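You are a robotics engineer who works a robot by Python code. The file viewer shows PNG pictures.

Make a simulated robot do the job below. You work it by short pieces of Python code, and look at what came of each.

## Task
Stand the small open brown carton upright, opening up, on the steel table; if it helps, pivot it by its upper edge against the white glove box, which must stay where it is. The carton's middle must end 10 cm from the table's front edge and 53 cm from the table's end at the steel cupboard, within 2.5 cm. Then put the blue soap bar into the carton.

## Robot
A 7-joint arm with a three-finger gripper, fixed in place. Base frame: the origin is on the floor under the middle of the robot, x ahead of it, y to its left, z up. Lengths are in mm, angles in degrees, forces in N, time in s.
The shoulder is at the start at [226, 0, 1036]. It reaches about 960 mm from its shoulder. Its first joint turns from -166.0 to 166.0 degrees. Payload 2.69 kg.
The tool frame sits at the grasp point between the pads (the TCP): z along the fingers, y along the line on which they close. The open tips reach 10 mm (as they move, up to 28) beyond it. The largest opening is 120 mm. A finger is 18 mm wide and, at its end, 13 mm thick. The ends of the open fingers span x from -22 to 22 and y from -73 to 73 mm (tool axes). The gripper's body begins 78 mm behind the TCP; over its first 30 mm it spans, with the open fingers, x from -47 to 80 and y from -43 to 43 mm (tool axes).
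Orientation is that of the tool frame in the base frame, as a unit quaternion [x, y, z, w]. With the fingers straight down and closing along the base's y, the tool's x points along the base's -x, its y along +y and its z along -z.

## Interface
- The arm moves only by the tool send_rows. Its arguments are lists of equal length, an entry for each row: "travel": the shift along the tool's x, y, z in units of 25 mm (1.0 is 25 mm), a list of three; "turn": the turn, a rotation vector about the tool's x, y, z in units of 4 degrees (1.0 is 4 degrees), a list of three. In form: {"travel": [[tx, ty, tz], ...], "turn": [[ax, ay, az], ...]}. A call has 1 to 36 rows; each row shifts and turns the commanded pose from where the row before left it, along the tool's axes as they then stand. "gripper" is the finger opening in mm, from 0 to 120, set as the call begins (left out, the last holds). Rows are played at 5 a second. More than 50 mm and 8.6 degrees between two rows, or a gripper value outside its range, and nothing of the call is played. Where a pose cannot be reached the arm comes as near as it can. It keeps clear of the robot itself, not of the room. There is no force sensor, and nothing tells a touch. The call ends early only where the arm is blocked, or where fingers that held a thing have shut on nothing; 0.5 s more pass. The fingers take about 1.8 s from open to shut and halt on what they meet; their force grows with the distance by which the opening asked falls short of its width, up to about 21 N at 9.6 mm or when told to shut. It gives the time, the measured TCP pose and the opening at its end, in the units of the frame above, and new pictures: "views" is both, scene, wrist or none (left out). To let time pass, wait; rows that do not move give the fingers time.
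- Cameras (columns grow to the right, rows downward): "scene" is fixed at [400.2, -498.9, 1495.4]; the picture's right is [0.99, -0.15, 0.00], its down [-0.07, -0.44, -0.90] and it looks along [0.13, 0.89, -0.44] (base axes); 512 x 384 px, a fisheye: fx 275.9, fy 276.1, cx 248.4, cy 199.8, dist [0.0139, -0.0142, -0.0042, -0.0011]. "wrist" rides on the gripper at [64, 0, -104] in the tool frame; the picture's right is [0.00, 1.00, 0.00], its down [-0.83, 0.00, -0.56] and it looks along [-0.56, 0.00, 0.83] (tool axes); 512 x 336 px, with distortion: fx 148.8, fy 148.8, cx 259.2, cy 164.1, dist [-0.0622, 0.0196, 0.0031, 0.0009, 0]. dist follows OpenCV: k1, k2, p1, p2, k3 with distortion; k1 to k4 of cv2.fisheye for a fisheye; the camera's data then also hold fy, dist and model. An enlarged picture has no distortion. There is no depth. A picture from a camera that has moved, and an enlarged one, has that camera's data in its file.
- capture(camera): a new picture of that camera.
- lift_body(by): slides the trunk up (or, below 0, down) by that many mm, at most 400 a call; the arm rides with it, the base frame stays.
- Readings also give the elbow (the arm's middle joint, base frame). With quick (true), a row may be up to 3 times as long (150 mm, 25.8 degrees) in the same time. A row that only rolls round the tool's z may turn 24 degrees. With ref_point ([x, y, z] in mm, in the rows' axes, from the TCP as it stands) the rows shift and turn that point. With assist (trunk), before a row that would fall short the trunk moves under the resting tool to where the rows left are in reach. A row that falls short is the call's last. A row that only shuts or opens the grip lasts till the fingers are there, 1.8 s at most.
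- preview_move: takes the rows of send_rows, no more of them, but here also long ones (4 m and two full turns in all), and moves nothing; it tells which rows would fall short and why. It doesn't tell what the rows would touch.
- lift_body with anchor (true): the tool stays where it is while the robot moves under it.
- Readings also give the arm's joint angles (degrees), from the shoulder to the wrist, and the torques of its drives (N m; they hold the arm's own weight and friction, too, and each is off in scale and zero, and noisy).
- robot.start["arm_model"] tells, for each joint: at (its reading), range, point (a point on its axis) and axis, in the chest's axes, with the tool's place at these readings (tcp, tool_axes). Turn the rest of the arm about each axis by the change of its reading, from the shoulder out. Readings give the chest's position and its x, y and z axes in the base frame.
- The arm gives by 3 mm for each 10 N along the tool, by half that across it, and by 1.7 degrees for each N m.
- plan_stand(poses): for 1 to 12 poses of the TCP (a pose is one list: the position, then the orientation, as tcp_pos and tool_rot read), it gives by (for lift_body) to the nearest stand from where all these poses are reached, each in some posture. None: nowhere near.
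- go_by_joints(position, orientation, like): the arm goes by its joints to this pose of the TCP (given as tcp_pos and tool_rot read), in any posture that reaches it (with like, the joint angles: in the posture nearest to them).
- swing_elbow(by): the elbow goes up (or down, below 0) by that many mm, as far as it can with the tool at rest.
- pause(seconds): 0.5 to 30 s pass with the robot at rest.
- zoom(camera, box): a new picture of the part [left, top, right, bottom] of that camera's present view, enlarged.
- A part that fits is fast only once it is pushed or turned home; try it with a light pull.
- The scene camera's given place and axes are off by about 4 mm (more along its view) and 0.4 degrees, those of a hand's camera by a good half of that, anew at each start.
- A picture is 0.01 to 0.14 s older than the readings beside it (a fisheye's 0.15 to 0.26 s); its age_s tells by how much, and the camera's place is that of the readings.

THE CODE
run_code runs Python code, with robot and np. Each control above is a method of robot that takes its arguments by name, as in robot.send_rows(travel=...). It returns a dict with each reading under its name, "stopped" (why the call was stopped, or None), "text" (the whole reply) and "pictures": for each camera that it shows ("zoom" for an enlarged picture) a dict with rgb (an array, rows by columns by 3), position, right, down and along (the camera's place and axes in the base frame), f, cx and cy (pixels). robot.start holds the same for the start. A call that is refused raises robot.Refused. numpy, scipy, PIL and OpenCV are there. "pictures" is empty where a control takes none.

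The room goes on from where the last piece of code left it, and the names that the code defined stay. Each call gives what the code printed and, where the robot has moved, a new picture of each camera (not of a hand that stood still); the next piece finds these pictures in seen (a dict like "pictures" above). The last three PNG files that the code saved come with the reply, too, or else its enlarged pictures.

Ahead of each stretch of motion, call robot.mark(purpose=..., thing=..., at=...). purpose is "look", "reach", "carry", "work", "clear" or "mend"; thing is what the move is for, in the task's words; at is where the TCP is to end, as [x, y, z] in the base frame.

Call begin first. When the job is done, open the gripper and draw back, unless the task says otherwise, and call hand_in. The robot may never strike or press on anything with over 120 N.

Request:
begin()

```text
The code runs in /workdir/runs/start0.
time: 0.0
tcp_pos: [405.0, -111.3, 1200.6]
tool_rot: [-0.001, 1.0, -0.001, -0.001]
grip_width: 120.0
joint angles: [-48.1, 122.8, 33.4, 113.7, 30.7, 115.2, 81.9]
joint torques: [0.15, 12.4, -4.87, -5.79, -0.04, 0.0, 0.05]
elbow: [432.8, 199.8, 1255.8]
trunk travel left (down, up): [-613.0, 0.0]
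chest position: [125.5, 1.0, 1036.7]
chest axes: [[1.0, 0.0004, 0.0], [-0.0004, 1.0, 0.0], [0.0, 0.0, 1.0]]
at 0 s; pictures: scene, wrist
```

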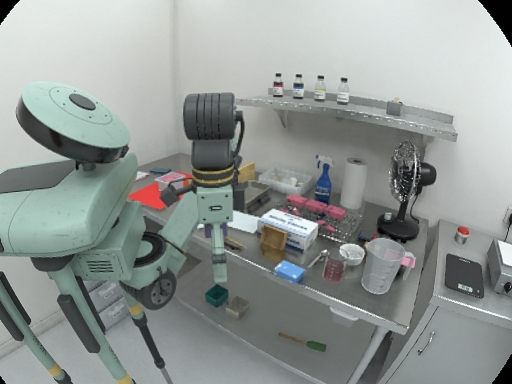

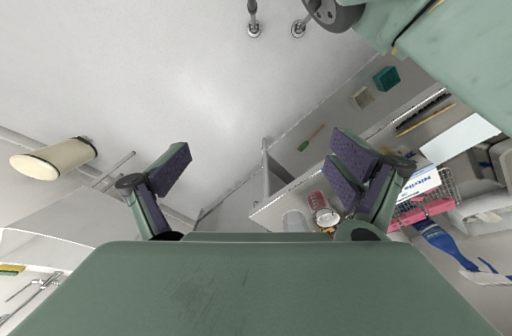

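```python
from PIL import Image
import json
print(robot.start.keys())
print(robot.start['text'])
print(robot.start['arm_model'])
for k,p in robot.start['pictures'].items():
    print(k,{a:(b if a!='rgb' else b.shape) for a,b in p.items()})
z1=robot.zoom(camera='scene',box=[230,190,350,300])
z2=robot.zoom(camera='scene',box=[120,130,460,384])
for z in (z1,z2):
    p=z['pictures']['zoom']; print({a:(b if a!='rgb' else b.shape) for a,b in p.items()})
```

```text
dict_keys(['stopped', 'text', 'time', 'tcp_pos', 'tool_rot', 'grip_width', 'joint angles', 'joint torques', 'elbow', 'trunk travel left (down, up)', 'chest position', 'chest axes', 'pictures', 'arm_model'])
time: 0.0
tcp_pos: [405.0, -111.3, 1200.6]
tool_rot: [-0.001, 1.0, -0.001, -0.001]
grip_width: 120.0
joint angles: [-48.1, 122.8, 33.4, 113.7, 30.7, 115.2, 81.9]
joint torques: [0.15, 12.4, -4.87, -5.79, -0.04, 0.0, 0.05]
elbow: [432.8, 199.8, 1255.8]
trunk travel left (down, up): [-613.0, 0.0]
chest position: [125.5, 1.0, 1036.7]
chest axes: [[1.0, 0.0004, 0.0], [-0.0004, 1.0, 0.0], [0.0, 0.0, 1.0]]
{'at': [-48.05, 122.77, 33.45, 113.67, 30.69, 115.16, 81.87], 'range': [[-164.0, 164.0], [-66.0, 124.0], [-147.0, 147.0], [2.0, 147.0], [-164.0, 164.0], [-115.0, 115.0], [-172.0, 172.0]], 'point': [[100.0, 0.0, 100.0], [100.0, 0.0, 0.0], [160.7, 67.5, 58.5], [306.1, 200.3, 219.6], [311.2, 107.3, 296.0], [280.2, -112.1, 400.2], [280.1, -112.1, 330.2]], 'axis': [[0.0, 0.0, -1.0], [0.7438, -0.6684, 0.0], [0.562, 0.6254, 0.5413], [0.82, -0.3358, -0.4634], [-0.1266, -0.8961, 0.4253], [0.99, -0.1407, -0.0017], [-0.0017, 0.0001, -1.0]], 'slides': [False, False, False, False, False, False, False], 'tcp': [279.8, -112.1, 164.8], 'tool_axes': [[-1.0, -0.0007, 0.0017], [-0.0007, 1.0, 0.0001], [-0.0017, 0.0001, -1.0]]}
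scene {'position': array([ 400.2, -498.9, 1495.4]), 'right': array([ 0.989 , -0.1476,  0.    ]), 'down': array([-0.0653, -0.4375, -0.8968]), 'along': array([ 0.1324,  0.887 , -0.4424]), 'f': 275.9, 'cx': 248.4, 'cy': 199.8, 'fy': 276.1, 'dist': array([ 0.0139, -0.0142, -0.0042, -0.0011]), 'model': 'fisheye', 'age_s': 0.21, 'rgb': (384, 512, 3)}
wrist {'position': array([ 342. , -111.5, 1305.7]), 'right': array([-5.3e-03,  1.0e+00,  8.0e-04]), 'down': array([0.8322, 0.004 , 0.5546]), 'along': array([ 0.5546,  0.0037, -0.8322]), 'f': 148.8, 'cx': 259.2, 'cy': 164.1, 'fy': 148.8, 'dist': array([-0.0622,  0.0196,  0.0031,  0.0009,  0.    ]), 'model': 'radial', 'age_s': 0.017, 'rgb': (336, 512, 3)}
{'position': array([ 400.2, -498.9, 1495.4]), 'right': array([ 0.989 , -0.1476,  0.    ]), 'down': array([-0.0653, -0.4375, -0.8968]), 'along': array([ 0.1324,  0.887 , -0.4424]), 'f': 1082.2, 'cx': 75.1, 'cy': 60.6, 'age_s': 0.21, 'rgb': (512, 512, 3)}
{'position': array([ 400.2, -498.9, 1495.4]), 'right': array([ 0.989 , -0.1476,  0.    ]), 'down': array([-0.0653, -0.4375, -0.8968]), 'along': array([ 0.1324,  0.887 , -0.4424]), 'f': 278.0, 'cx': 167.5, 'cy': 151.4, 'age_s': 0.21, 'rgb': (512, 512, 3)}
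at 0 s; pictures: 002_zoom.png, 003_zoom.png
```

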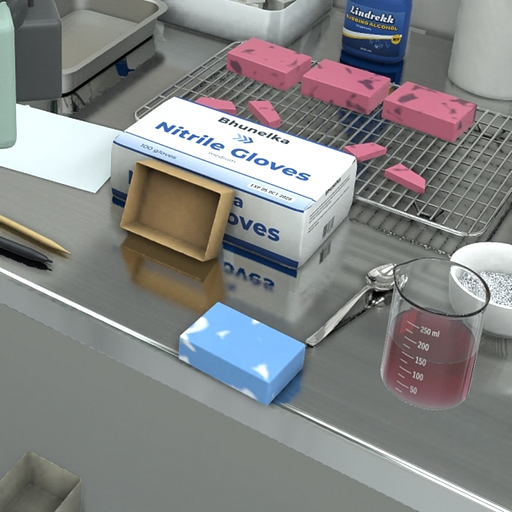

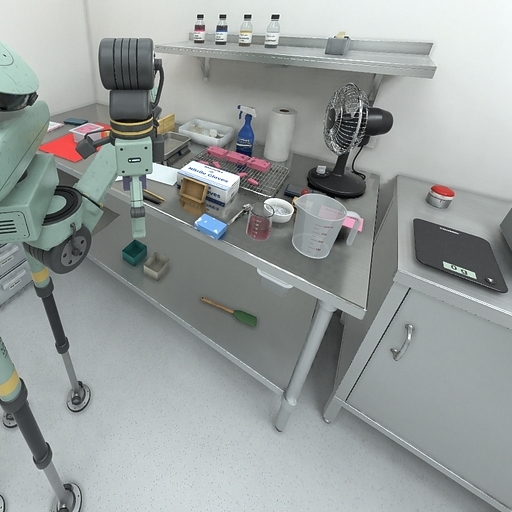

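```python
import cv2
def savep(p,name,scale=2):
    im=Image.fromarray(p['rgb']); im=im.resize((im.width*scale,im.height*scale),Image.LANCZOS); im.save(name)
def Z(cam,box,name=None,scale=2):
    p=robot.zoom(camera=cam,box=box)['pictures']['zoom']
    if name: savep(p,name,scale)
    print(name,p['f'],p['cx'],p['cy'],p['rgb'].shape)
    return p
sA=Z('scene',[250,215,314,279],'sA.png')
wA=Z('wrist',[240,130,400,260],'wA.png')
sB=Z('scene',[330,240,440,350],'sB.png')
```

```text
sA.png 1910.0 12.8 -83.8 (512, 512, 3)
wA.png 364.9 99.7 88.5 (333, 512, 3)
sB.png 787.8 -241.8 -98.7 (512, 512, 3)
at 0 s; pictures: sA.png, wA.png, sB.png
```

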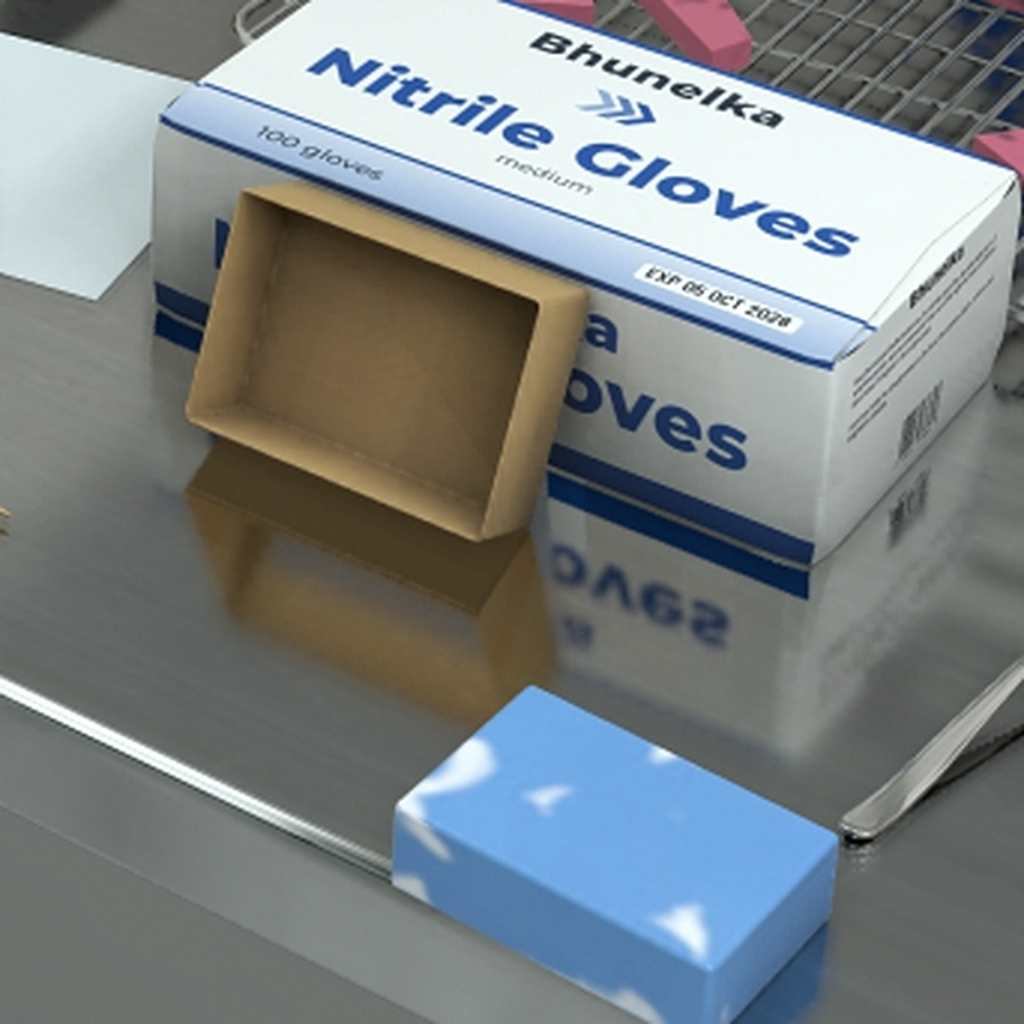

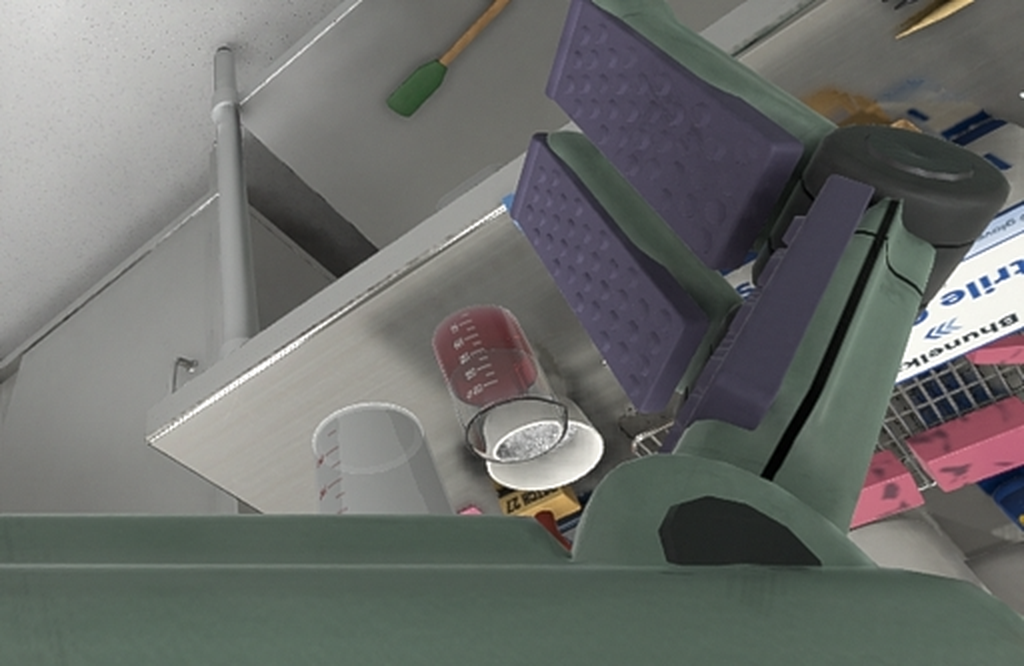

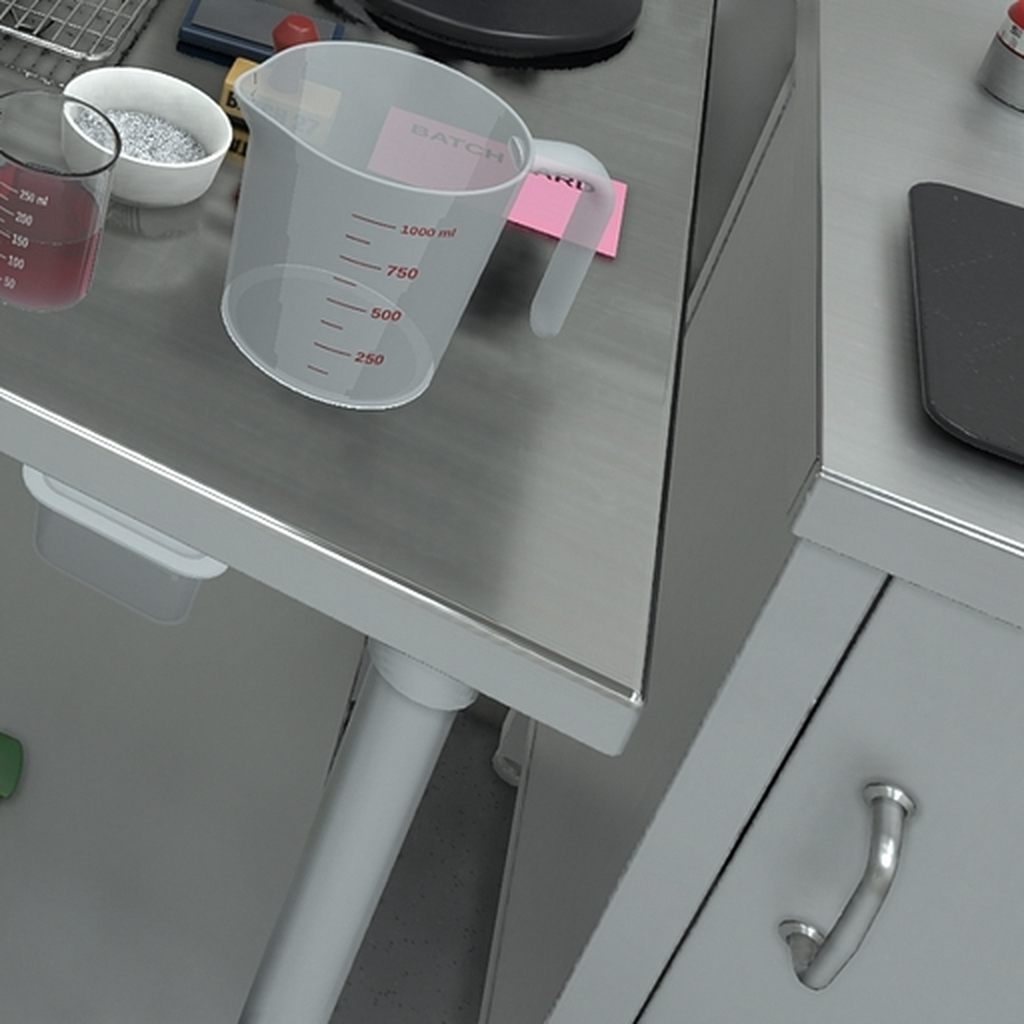

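```python
def ray(p,u,v,s=2):
    # u,v in the pixel coords of the picture enlarged s times
    u=(u+0.5)/s-0.5; v=(v+0.5)/s-0.5
    K=np.array([[p['f'],0,p['cx']],[0,p.get('fy',p['f']),p['cy']],[0,0,1]])
    if p.get('model')=='fisheye':
        x,y=cv2.fisheye.undistortPoints(np.array([[[u,v]]],float),K,np.array(p['dist'],float))[0,0]
    elif p.get('model')=='radial':
        x,y=cv2.undistortPointsIter(np.array([[[u,v]]],float),K,np.array(p['dist'],float),None,None,(3,100,1e-9))[0,0]
    else:
        x=(u-p['cx'])/p['f']; y=(v-p['cy'])/p['f']
    d=x*np.array(p['right'])+y*np.array(p['down'])+np.array(p['along'])
    return np.array(p['position'],float),d/np.linalg.norm(d)
def tri(*rs):
    A=np.zeros((3,3));b=np.zeros(3)
    for o,d in rs:
        M=np.eye(3)-np.outer(d,d);A+=M;b+=M@o
    x=np.linalg.solve(A,b)
    return x.round(1),[round(float(np.linalg.norm(np.cross(x-o,d))),1) for o,d in rs]
def onz(r,z):
    o,d=r; return o+d*(z-o[2])/d[2]
def proj(p,X,s=2):
    X=np.atleast_2d(np.array(X,float))-np.array(p['position'])
    c=np.stack([X@np.array(p['right']),X@np.array(p['down']),X@np.array(p['along'])],1)
    K=np.array([[p['f'],0,p['cx']],[0,p.get('fy',p['f']),p['cy']],[0,0,1]])
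    if p.get('model')=='fisheye':
        uv=cv2.fisheye.projectPoints(c.reshape(-1,1,3),np.zeros(3),np.zeros(3),K,np.array(p['dist'],float))[0].reshape(-1,2)
    elif p.get('model')=='radial':
        uv=cv2.projectPoints(c.reshape(-1,1,3),np.zeros(3),np.zeros(3),K,np.array(p['dist'],float))[0].reshape(-1,2)
    else:
        uv=np.stack([c[:,0]/c[:,2]*p['f']+p['cx'],c[:,1]/c[:,2]*p['f']+p['cy']],1)
    return (uv+0.5)*s-0.5
print(tri(ray(sB,641,700),ray(wA,149,440)))
wB=Z('wrist',[380,80,512,240],'wB.png')
sC=Z('scene',[215,190,279,254],'sC.png')
sD=Z('scene',[265,240,329,304],'sD.png')
```

```text
(array([ 917.4, -154.9,  879.7]), [0.2, 0.2])
wB.png 295.6 -91.5 176.9 (333, 512, 3)
sC.png 1910.0 265.7 99.0 (512, 512, 3)
sD.png 1910.0 -103.5 -273.7 (512, 512, 3)
at 0 s; pictures: wB.png, sC.png, sD.png
```

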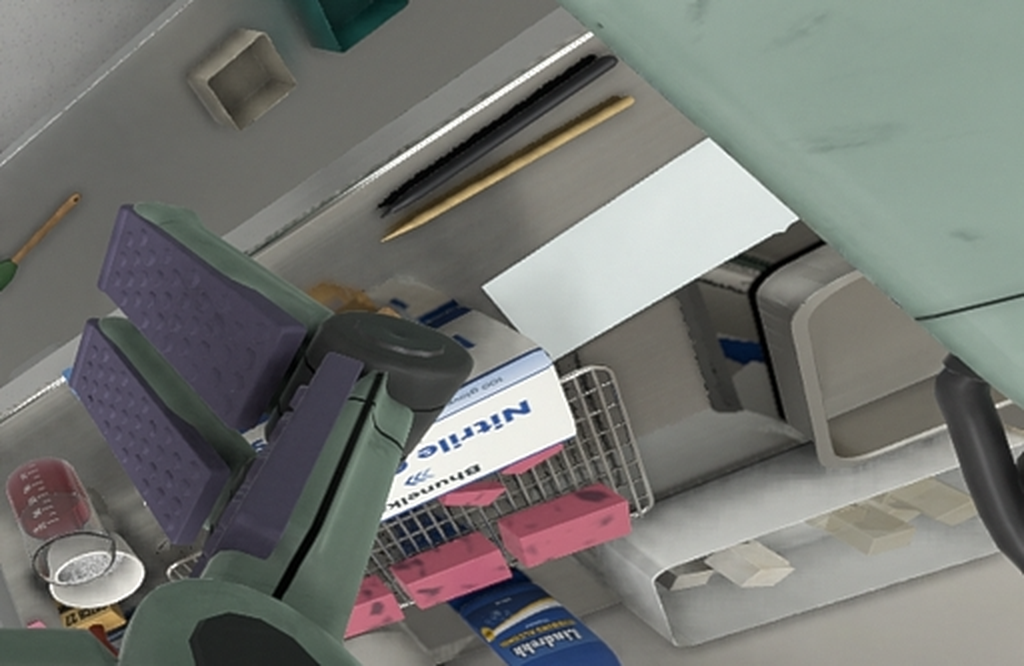

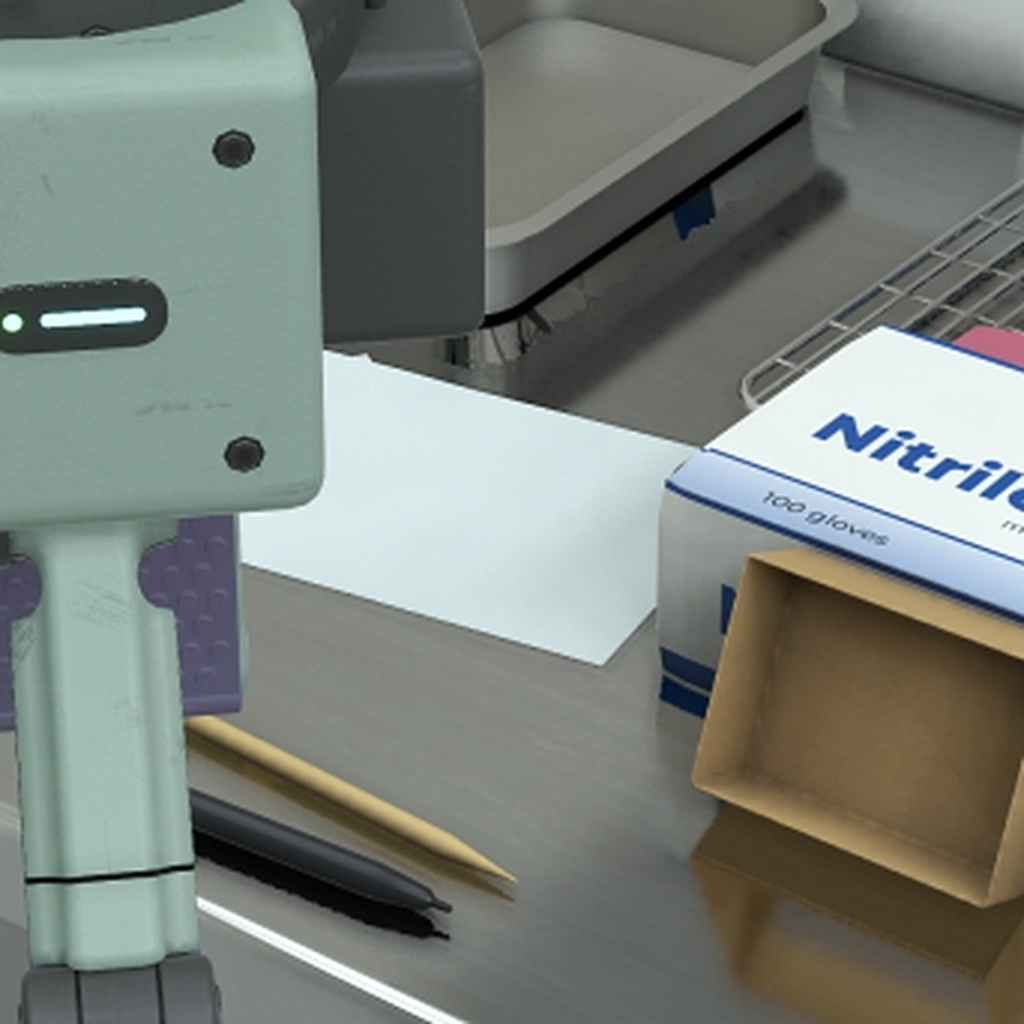

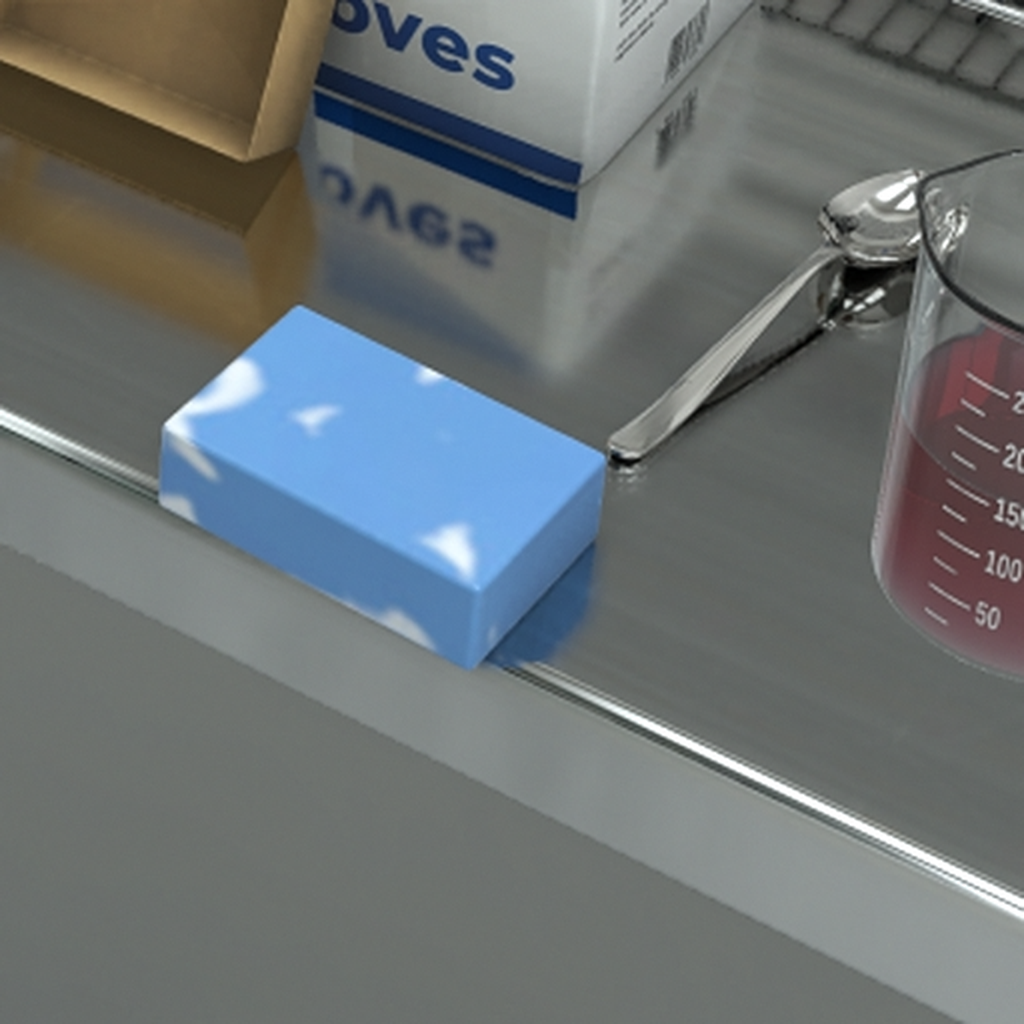

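```python
print('paper',tri(ray(sC,603,665),ray(wB,483,288)))
print('pencil',tri(ray(sC,517,882),ray(wB,382,241)))
print('pen',tri(ray(sC,452,908),ray(wB,381,217)))
print('glove top back left',tri(ray(sC,883,326),ray(wB,576,436)))
print('glove top front left',tri(ray(sC,667,483),ray(wB,541,348)))
for zt in (875,880,885):
    pts=[onz(ray(*a),zt) for a in [(sB,641,700),(sB,0,392),(sD,1023,912),(sD,0,415),(sC,200,905),(sC,455,1020)]]
    pw=[onz(ray(*a),zt) for a in [(wA,149,440),(wA,500,208),(wB,590,36),(wB,385,170)]]
    print(zt,np.round(pts,1),np.round(pw,1))
    print('end',np.round([onz(ray(*a),zt) for a in [(sB,646,690),(sB,688,290),(sB,717,0)]],1))
```

```text
paper (array([559.2, 426.9, 880. ]), [0.4, 0.4])
pencil (array([517.8, 319.2, 885. ]), [0.9, 0.9])
pen (array([498.4, 306. , 887.9]), [1.5, 1.5])
glove top back left (array([657.9, 501.8, 945.6]), [0.5, 0.5])
glove top front left (array([576.2, 421.6, 942.8]), [0.6, 0.6])
875 [[ 921.6 -152.1  875. ]
 [ 728.3   42.2  875. ]
 [ 736.7   32.6  875. ]
 [ 557.5  214.9  875. ]
 [ 435.3  336.4  875. ]
 [ 496.3  278.4  875. ]] [[ 923.5 -155.5  875. ]
 [ 654.7  109.6  875. ]
 [ 380.   387.2  875. ]
 [ 466.4  301.2  875. ]]
end [[ 927.  -148.5  875. ]
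 [1130.8   54.7  875. ]
 [1382.1  306.6  875. ]]
880 [[ 917.4 -154.9  880. ]
 [ 725.7   37.9  880. ]
 [ 734.    28.3  880. ]
 [ 556.2  209.2  880. ]
 [ 435.   329.6  880. ]
 [ 495.6  272.1  880. ]] [[ 916.7 -155.   880. ]
 [ 651.1  107.   880. ]
 [ 379.5  381.4  880. ]
 [ 465.   296.4  880. ]]
end [[ 922.8 -151.3  880. ]
 [1124.9   50.3  880. ]
 [1374.2  300.1  880. ]]
885 [[ 913.2 -157.7  885. ]
 [ 723.    33.5  885. ]
 [ 731.3   24.   885. ]
 [ 555.   203.4  885. ]
 [ 434.7  322.9  885. ]
 [ 494.8  265.8  885. ]] [[ 910.  -154.5  885. ]
 [ 647.5  104.4  885. ]
 [ 379.1  375.7  885. ]
 [ 463.5  291.6  885. ]]
end [[ 918.6 -154.2  885. ]
 [1119.    45.8  885. ]
 [1366.3  293.6  885. ]]
at 0 s; pictures: none, as the robot has not moved
```

```python
from scipy.optimize import least_squares
from scipy.spatial.transform import Rotation as R
ZT=880.
O=np.array([917.4,-154.9,ZT]); ea=np.array([-0.7056,0.7086,0]); eb=np.array([0.7086,0.7056,0]); ez=np.array([0,0,1.])
def T(x): x=np.array(x)-O; return np.stack([x@ea,x@eb,x@ez],-1)
def B(t): t=np.array(t,float); return O+t[...,0:1]*ea+t[...,1:2]*eb+t[...,2:3]*ez
np.set_printoptions(suppress=True,precision=1,linewidth=150)
sE=Z('scene',[256,220,296,260],'sE.png')
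print('glove bottom',T(onz(ray(sA,812,566),ZT)),T(onz(ray(sA,156,309),ZT)),T(onz(ray(sA,550,472),ZT)),T(onz(ray(sA,992,378),ZT)))
print('soap bottom',T(onz(ray(sD,471,669),ZT)),T(onz(ray(sD,159,503),ZT)),T(onz(ray(sD,598,535),ZT)))
for h in (22,24,25,26,28):
    print('soap top',h,[T(onz(ray(sD,*q),ZT+h)) for q in [(478,590),(163,424),(606,456),(299,304)]])
for h in (60,65,70):
    print('glove top',h,[T(onz(ray(sA,*q),ZT+h)) for q in [(833,368),(161,118),(1016,170)]])
def cart(x):
    a,b,yaw,tilt,L,W,H=x
    # hinge: bottom's lower edge on the table, middle at a,b
    yaw=np.radians(yaw);t=np.radians(tilt)
    u=np.array([np.cos(yaw),np.sin(yaw),0]); v=np.array([-np.sin(yaw),np.cos(yaw),0])
    w=v*np.cos(t)+ez*np.sin(t); n=-v*np.sin(t)+ez*np.cos(t)
    c=np.array([a,b,0])
    return lambda i,j,k:c+u*L/2*i+w*W*j+n*H*k
obs=[((1,1,1),(243,190),1),((-1,1,1),(541,300),1),((-1,0,1),(479,542),1),((1,0,1),(186,416),1),((1,1,0),(297,180),1),((-1,1,0),(588,289),1),((-1,0,0),(530,527),1),((-1,0,1),(477,614),-1),((1,0,1),(186,490),-1)]
def res(x):
    f=cart(x);return np.concatenate([proj(sA,B(f(*i)*[1,1,m]))[0]-q for i,q,m in obs])
s=least_squares(res,[560,130,0,70,100,70,30]);print(s.x,s.fun)
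f=cart(s.x)
for i in [(0,0,0),(0,1,0),(0,1,1),(0,0,1)]:print(i,f(*i))
```

```text
sE.png 1910.0 60.4 -27.6 (512, 512, 3)
glove bottom [441.  166.2   0. ] [648.6 163.4   0. ] [516.8 161.7   0. ] [439.  275.4   0. ]
soap bottom [382.3  -6.8   0. ] [465.8  -2.4   0. ] [378.7  49.    0. ]
soap top 22 [array([382.8,  -6.1,  22. ]), array([466.8,  -0.9,  22. ]), array([379.5,  50.3,  22. ]), array([463.2,  55.7,  22. ])]
soap top 24 [array([382. ,  -8.1,  24. ]), array([465.6,  -3. ,  24. ]), array([378.7,  48.1,  24. ]), array([462.1,  53.5,  24. ])]
soap top 25 [array([381.5,  -9.1,  25. ]), array([465.,  -4.,  25.]), array([378.2,  47. ,  25. ]), array([461.5,  52.4,  25. ])]
soap top 26 [array([381.1, -10.1,  26. ]), array([464.4,  -5. ,  26. ]), array([377.8,  45.9,  26. ]), array([460.9,  51.2,  26. ])]
soap top 28 [array([380.2, -12.2,  28. ]), array([463.3,  -7.1,  28. ]), array([376.9,  43.7,  28. ]), array([459.7,  49. ,  28. ])]
glove top 60 [array([442.5, 169.1,  60. ]), array([652.3, 169.7,  60. ]), array([444.8, 288.5,  60. ])]
glove top 65 [array([439.6, 162.1,  65. ]), array([647.5, 162.6,  65. ]), array([441.9, 280.4,  65. ])]
glove top 70 [array([436.7, 155.1,  70. ]), array([642.7, 155.6,  70. ]), array([439. , 272.3,  70. ])]
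[555.2 137.2  -0.3  67.5  92.   66.1  30.1] [-0.1 -1.4  0.4 -0.1  0.2 -0.6  0.1  3.7  0.2  1.6  2.9  0.8 -0.2 -1.6 -2.4 -1.2 -1.4 -1.1]
(0, 0, 0) [555.2 137.2   0. ]
(0, 1, 0) [555.3 162.5  61.1]
(0, 1, 1) [555.2 134.7  72.6]
(0, 0, 1) [555.1 109.5  11.5]
at 0 s; pictures: sE.png
```

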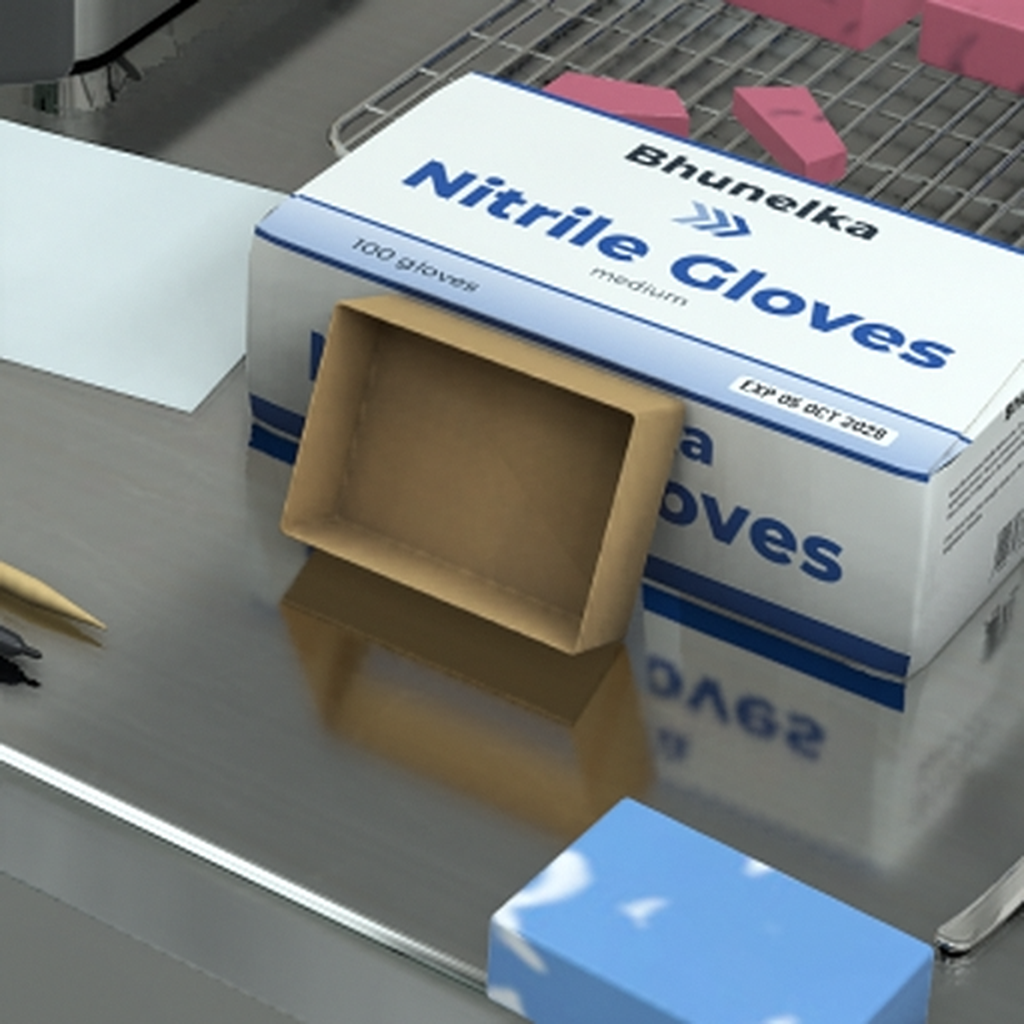

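```python
last=robot.start
def cur(): return np.array(last['tcp_pos'],float),R.from_quat(last['tool_rot'])
def ori(phi,yaw=0):
    # fingers down, leaned by phi toward the back wall; y along table edge (turned by yaw toward +b)
    y=np.cos(np.radians(yaw))*ea+np.sin(np.radians(yaw))*eb; v=-np.sin(np.radians(yaw))*ea+np.cos(np.radians(yaw))*eb
    z=np.sin(np.radians(phi))*v-np.cos(np.radians(phi))*ez
    y=y/np.linalg.norm(y);z=z/np.linalg.norm(z)
    return R.from_matrix(np.stack([np.cross(y,z),y,z],1))
def rows(poses,start=None):
    p,r=start or cur(); tr=[];tu=[]
    for q,s in poses:
        tr.append((r.inv().apply(q-p)/25).tolist()); tu.append((np.degrees((r.inv()*s).as_rotvec())/4).tolist()); p,r=q,s
    return dict(travel=tr,turn=tu)
def ease(t): return t*t*(3-2*t)
def bez(P,t):
    P=[np.array(p,float) for p in P]
    while len(P)>1: P=[a*(1-t)+b*t for a,b in zip(P[:-1],P[1:])]
    return P[0]
def slerp(r0,r1,t): return r0*R.from_rotvec((r0.inv()*r1).as_rotvec()*t)
def path(P,r0,r1,n,t0=0,t1=1):
    out=[]
    for i in range(1,n+1):
        t=i/n; out.append((bez(P,ease(t)),slerp(r0,r1,ease(np.clip((t-t0)/(t1-t0),0,1)))))
    return out
def chk(rw): print('max step',np.linalg.norm(rw['travel'],axis=1).max()*25,np.linalg.norm(rw['turn'],axis=1).max()*4)
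xc=s.x.copy(); f=cart(xc)
PHI=50
g=B(f(0,0.5,0)+(f(0,0.5,1)-f(0,0.5,0))/xc[6]*11)-ori(PHI).apply([0,0,21])
pre=g-ori(PHI).apply([0,0,90])
print(T(g),T(pre),g,pre,T(cur()[0]))
p0,r0=cur()
ps=path([p0,B([400,-120,260]),pre-ori(PHI).apply([0,0,80]),pre],r0,ori(PHI),22)
rw=rows(ps);chk(rw)
print(robot.preview_move(**rw)['text'])
pl=B([530,106,32])
rw2=rows([ps[7],ps[14],ps[-1],(g,ori(PHI)),(g+[0,0,30],ori(PHI-10)),(pl+[0,0,30],ori(PHI-67.5)),(pl,ori(PHI-67.5)),(B([422,24,100]),ori(0)),(B([422,24,38]),ori(0))])
print(robot.preview_move(**rw2)['text'])
sF=Z('scene',[150,160,280,290],'sF.png')
wF=Z('wrist',[100,120,230,250],'wF.png')
wG=Z('wrist',[300,115,430,245],'wG.png')
```

```text
[555.2 123.6  48.2] [555.2  54.7 106.1] [613.2 325.7 928.2] [564.4 277.1 986.1] [ 392.4 -332.3  320.6]
max step 35.91851350240706 4.504605830380235
every row is in reach
every row is in reach
sF.png 1013.7 391.2 153.3 (512, 512, 3)
wF.png 362.3 496.5 115.0 (333, 512, 3)
wG.png 363.8 -13.6 128.0 (333, 512, 3)
at 0 s; pictures: scene, wrist, sF.png, wF.png, wG.png
```

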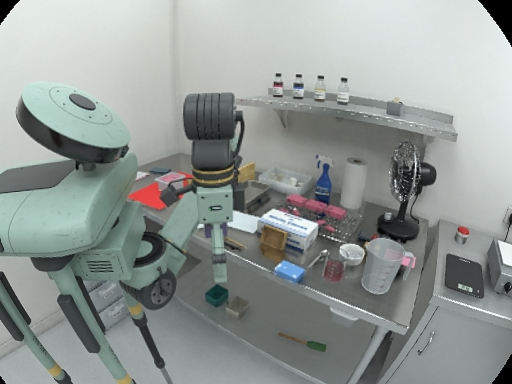

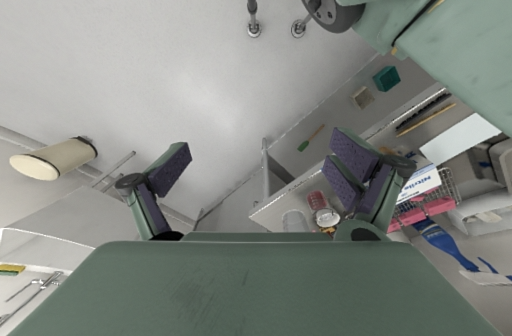

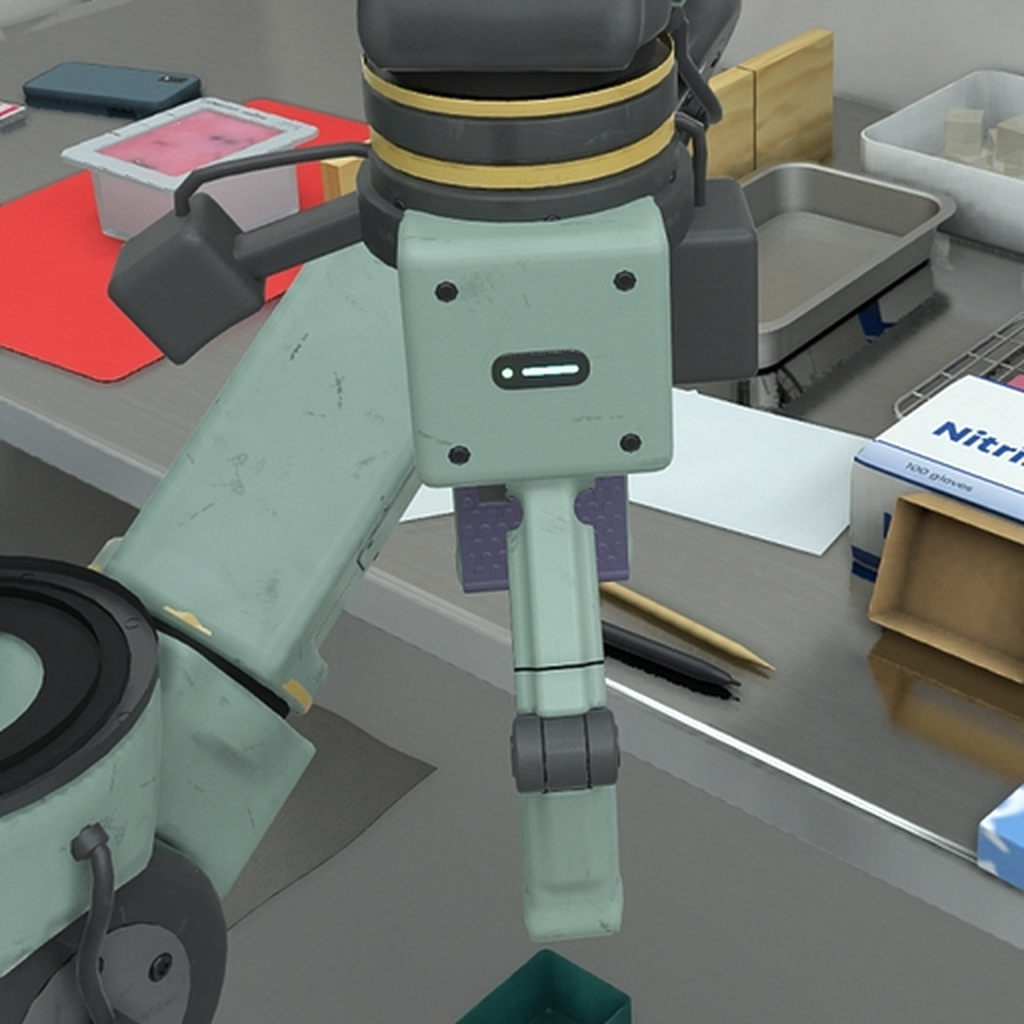

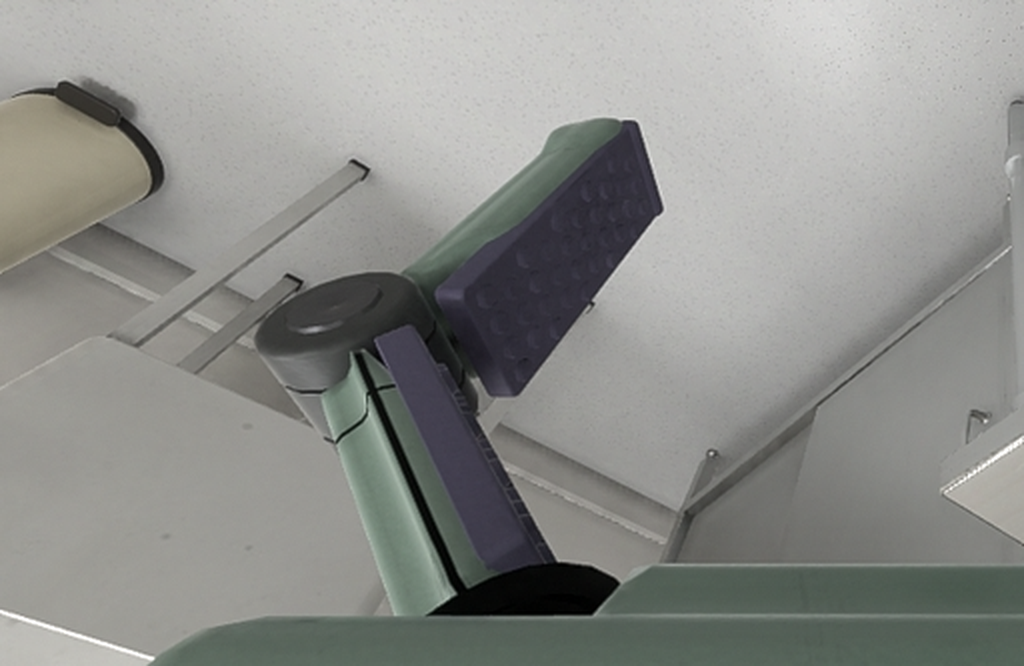

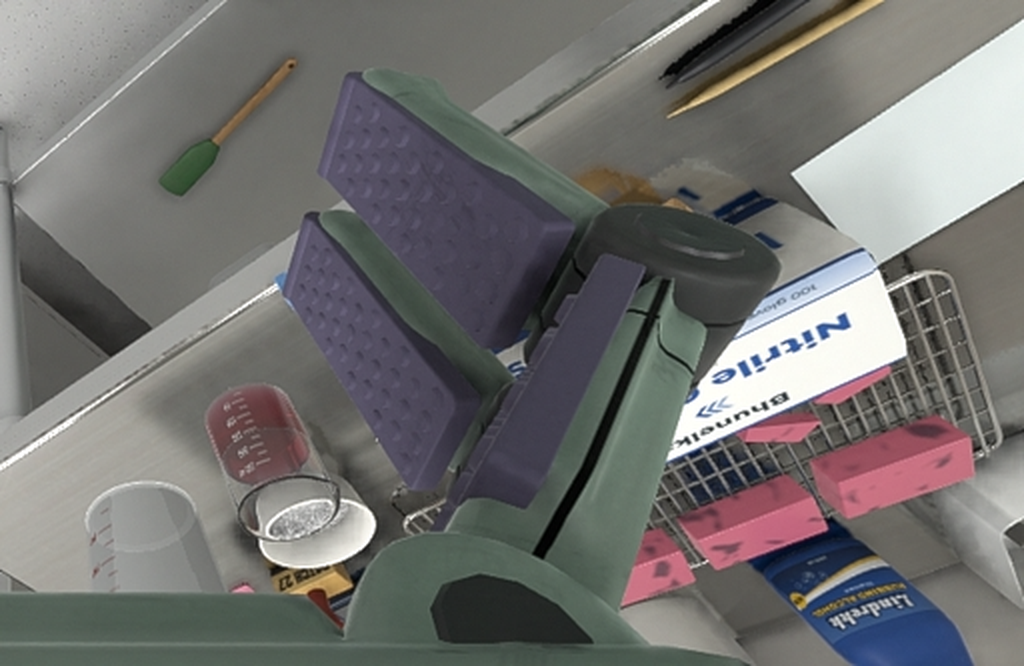

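```python
def tray(p,u,v):
    o,d=ray(p,u,v); P,r=cur(); return r.inv().apply(o-P),r.inv().apply(d)
def onax(r,ax,val):
    o,d=r; return o+d*(val-o[ax])/d[ax]
print([onax(tray(wF,*q),1,-60) for q in [(637,122),(663,210),(465,293),(515,396)]])
print([onax(tray(wG,*q),1,60) for q in [(346,74),(318,172),(305,214),(282,290)]])
print('knuckle',onax(tray(wF,335,306),0,11),onax(tray(wG,685,235),0,24),'base',onax(tray(wG,510,630),0,27))
robot.mark(purpose='reach',thing='small open brown carton',at=g.tolist())
last=robot.send_rows(**rw,gripper=120)
print(last['text']); print(T(cur()[0]),np.degrees((ori(PHI).inv()*cur()[1]).as_rotvec()))
w1=Z('wrist',[200,70,320,170],'w1.png')
```

```text
[array([ 10.2, -60. ,   7.1]), array([ -7.4, -60. ,   7.1]), array([ 11.3, -60. , -40.3]), array([ -4.9, -60. , -40.7])]
[array([22.8, 60. ,  8.2]), array([ 5.4, 60. ,  7.9]), array([-3.1, 60. ,  8. ]), array([-20.2,  60. ,   8.2])]
knuckle [ 11.  -73.4 -42.3] [ 24.   72.6 -42.3] base [ 27.   27.1 -84.9]
time: 4.7
tcp_pos: [566.1, 276.9, 986.8]
tool_rot: [-0.346, 0.837, 0.162, 0.391]
grip_width: 120.0
joint angles: [-109.3, 96.5, 69.8, 146.0, 119.2, 88.9, 98.4]
joint torques: [0.31, 16.92, -7.95, -2.25, 1.37, -0.09, 0.04]
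elbow: [140.6, 348.0, 1090.0]
joints allow a turn about the tool's z of: [70.0, -290.0]
trunk travel left (down, up): [-613.0, 0.0]
chest position: [125.0, 0.7, 1036.1]
chest axes: [[1.0, 0.0, 0.0], [0.0, 1.0, 0.0], [0.0, 0.0, 1.0]]
[553.9  55.7 106.8] [-0.1 -0.1 -0. ]
w1.png 477.4 253.6 313.8 (333, 512, 3)
at 5 s; pictures: scene, wrist, w1.png
```

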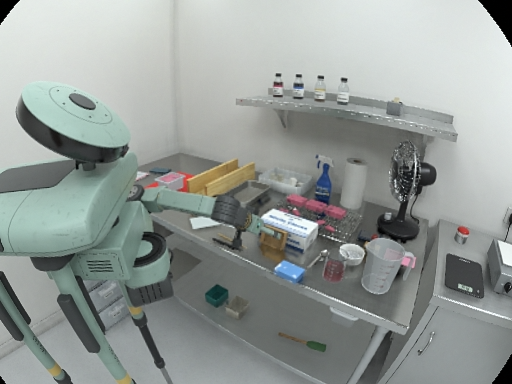

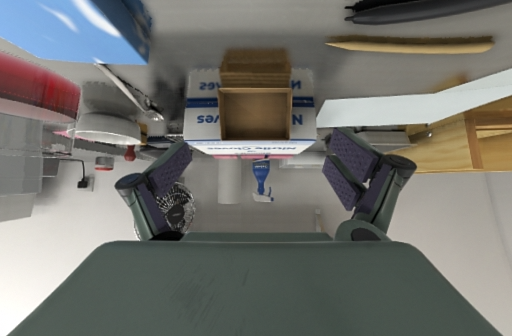

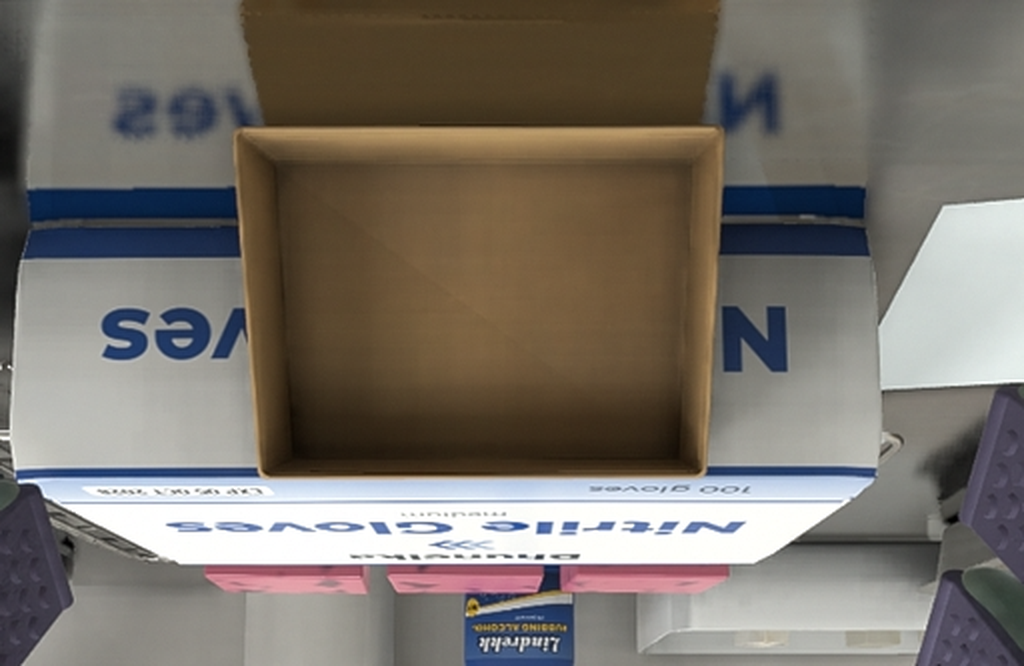

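```python
obs2=[((-1,0,1),(234,127)),((1,0,1),(724,126)),((1,1,1),(707,478)),((-1,1,1),(259,478))]
for (i,q),q2 in zip(obs2,[(479,542),(186,416),(243,190),(541,300)]):
    x,e=tri(ray(w1,*q),ray(sA,*q2));print(i,T(x),e)
def res2(x):
    f=cart(x);return np.concatenate([res(x)]+[proj(w1,B(f(*i)))[0]-q for i,q in obs2])
s2=least_squares(res2,xc);print(s2.x,s2.fun)
print('glove bottom',T(onz(ray(w1,28,224),ZT)),T(onz(ray(w1,866,222),ZT)),'paper',T(onz(ray(w1,943,205),ZT)),T([559.2,426.9,880]),tri(ray(w1,943,205),ray(sC,603,665)))
w2=Z('wrist',[0,0,180,110],'w2.png')
s1=Z('scene',[200,185,310,295],'s1.png')
w3=Z('wrist',[212,78,272,118],'w3.png')
```

```text
(-1, 0, 1) [504.5 100.6  16.1] [2.1, 2.1]
(1, 0, 1) [595.  100.1  16.7] [3.0, 3.0]
(1, 1, 1) [598.3 132.3  72.4] [1.9, 1.9]
(-1, 1, 1) [504.9 127.8  75. ] [2.6, 2.6]
[551.5 135.1  -0.   70.7  92.   67.8  30.4] [-0.3  7.1  1.7 10.4  5.6 15.2  4.9 17.4  2.8  4.2  7.1  5.   7.8  7.8  3.5  5.9  3.5  4.3 17.6  1.9  8.1  5.1  6.6  9.6 11.2  8. ]
glove bottom [435.9 159.3   0. ] [642.5 156.6   0. ] paper [657.9 148.9   0. ] [665.  156.7   0. ] (array([561.2, 428.5, 876.2]), [2.9, 2.9])
w2.png 415.8 733.7 488.6 (333, 512, 3)
s1.png 1217.8 224.3 66.8 (512, 512, 3)
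w3.png 1167.3 395.5 697.5 (333, 512, 3)
at 5 s; pictures: w2.png, s1.png, w3.png
```

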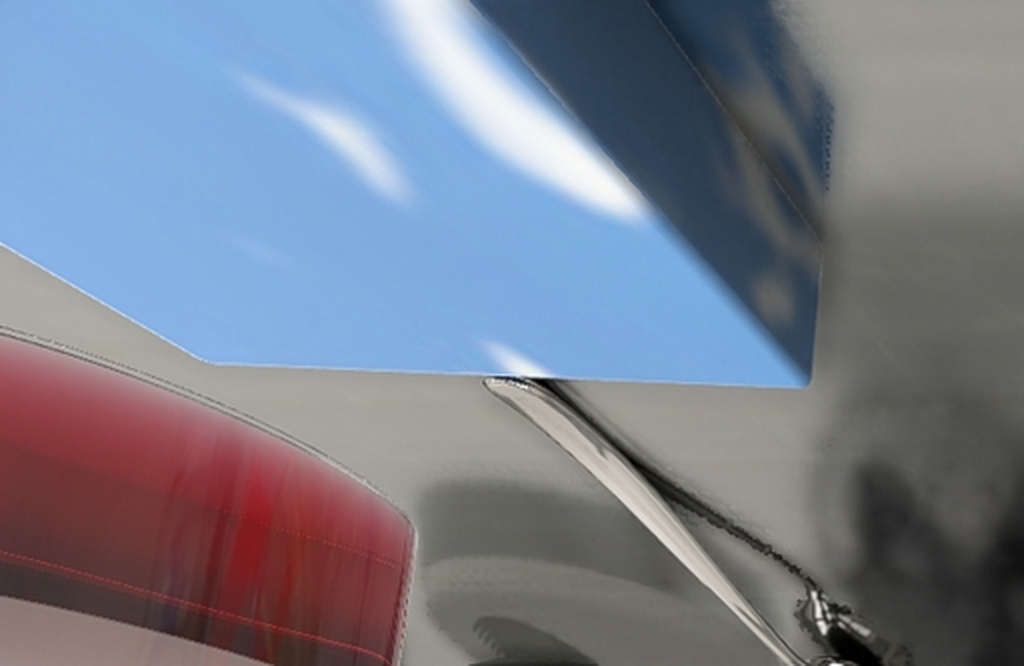

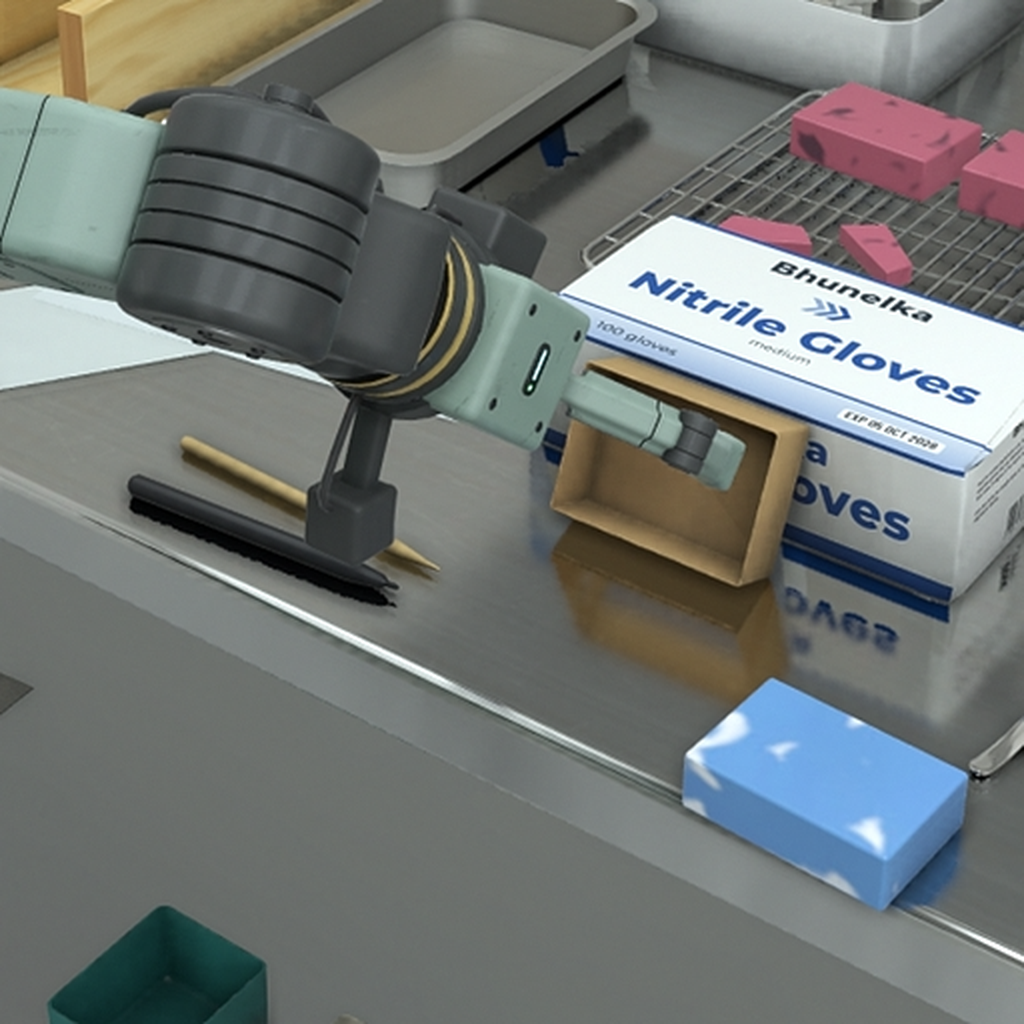

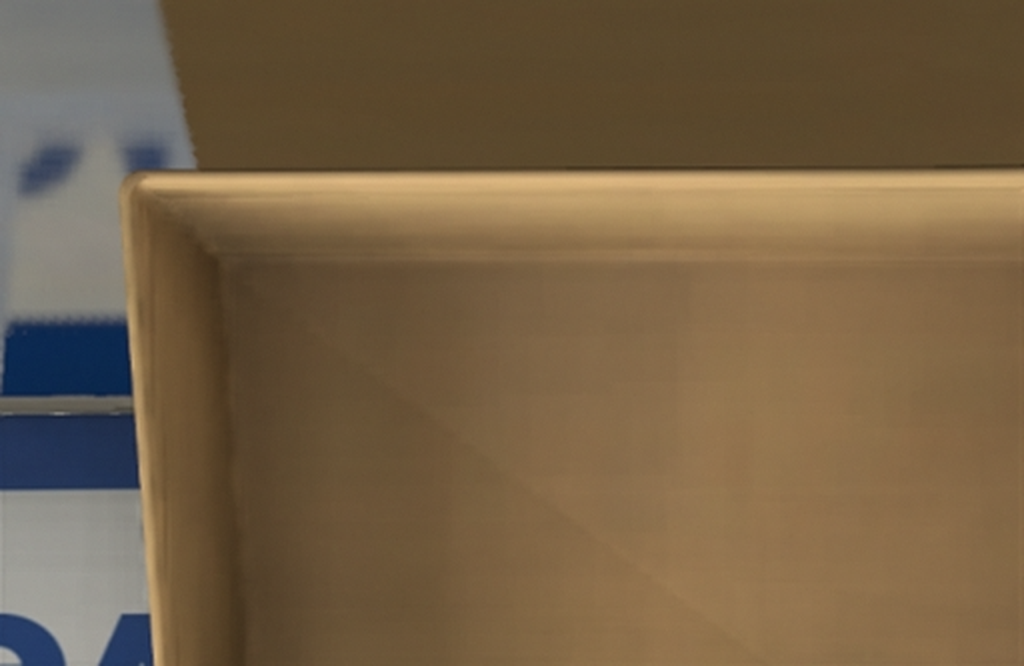

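```python
P,r=cur()
print(r.inv().apply(w1['position']-P), [np.round(r.inv().apply(w1[k]),4).tolist() for k in ('right','down','along')])
st1=last
w4=Z('wrist',[310,0,400,70],'w4.png')
w5=Z('wrist',[205,35,305,105],'w5.png')
w6=Z('wrist',[170,110,330,190],'w6.png')
```

```text
[  63.6    0.5 -104.2] [[0.0042, 1.0, 0.0005], [-0.8327, 0.0038, -0.5538], [-0.5537, 0.002, 0.8327]]
w4.png 642.6 -177.3 753.6 (333, 512, 3)
w5.png 649.0 276.0 593.9 (333, 512, 3)
w6.png 463.4 286.6 212.7 (333, 512, 3)
at 5 s; pictures: w4.png, w5.png, w6.png
```

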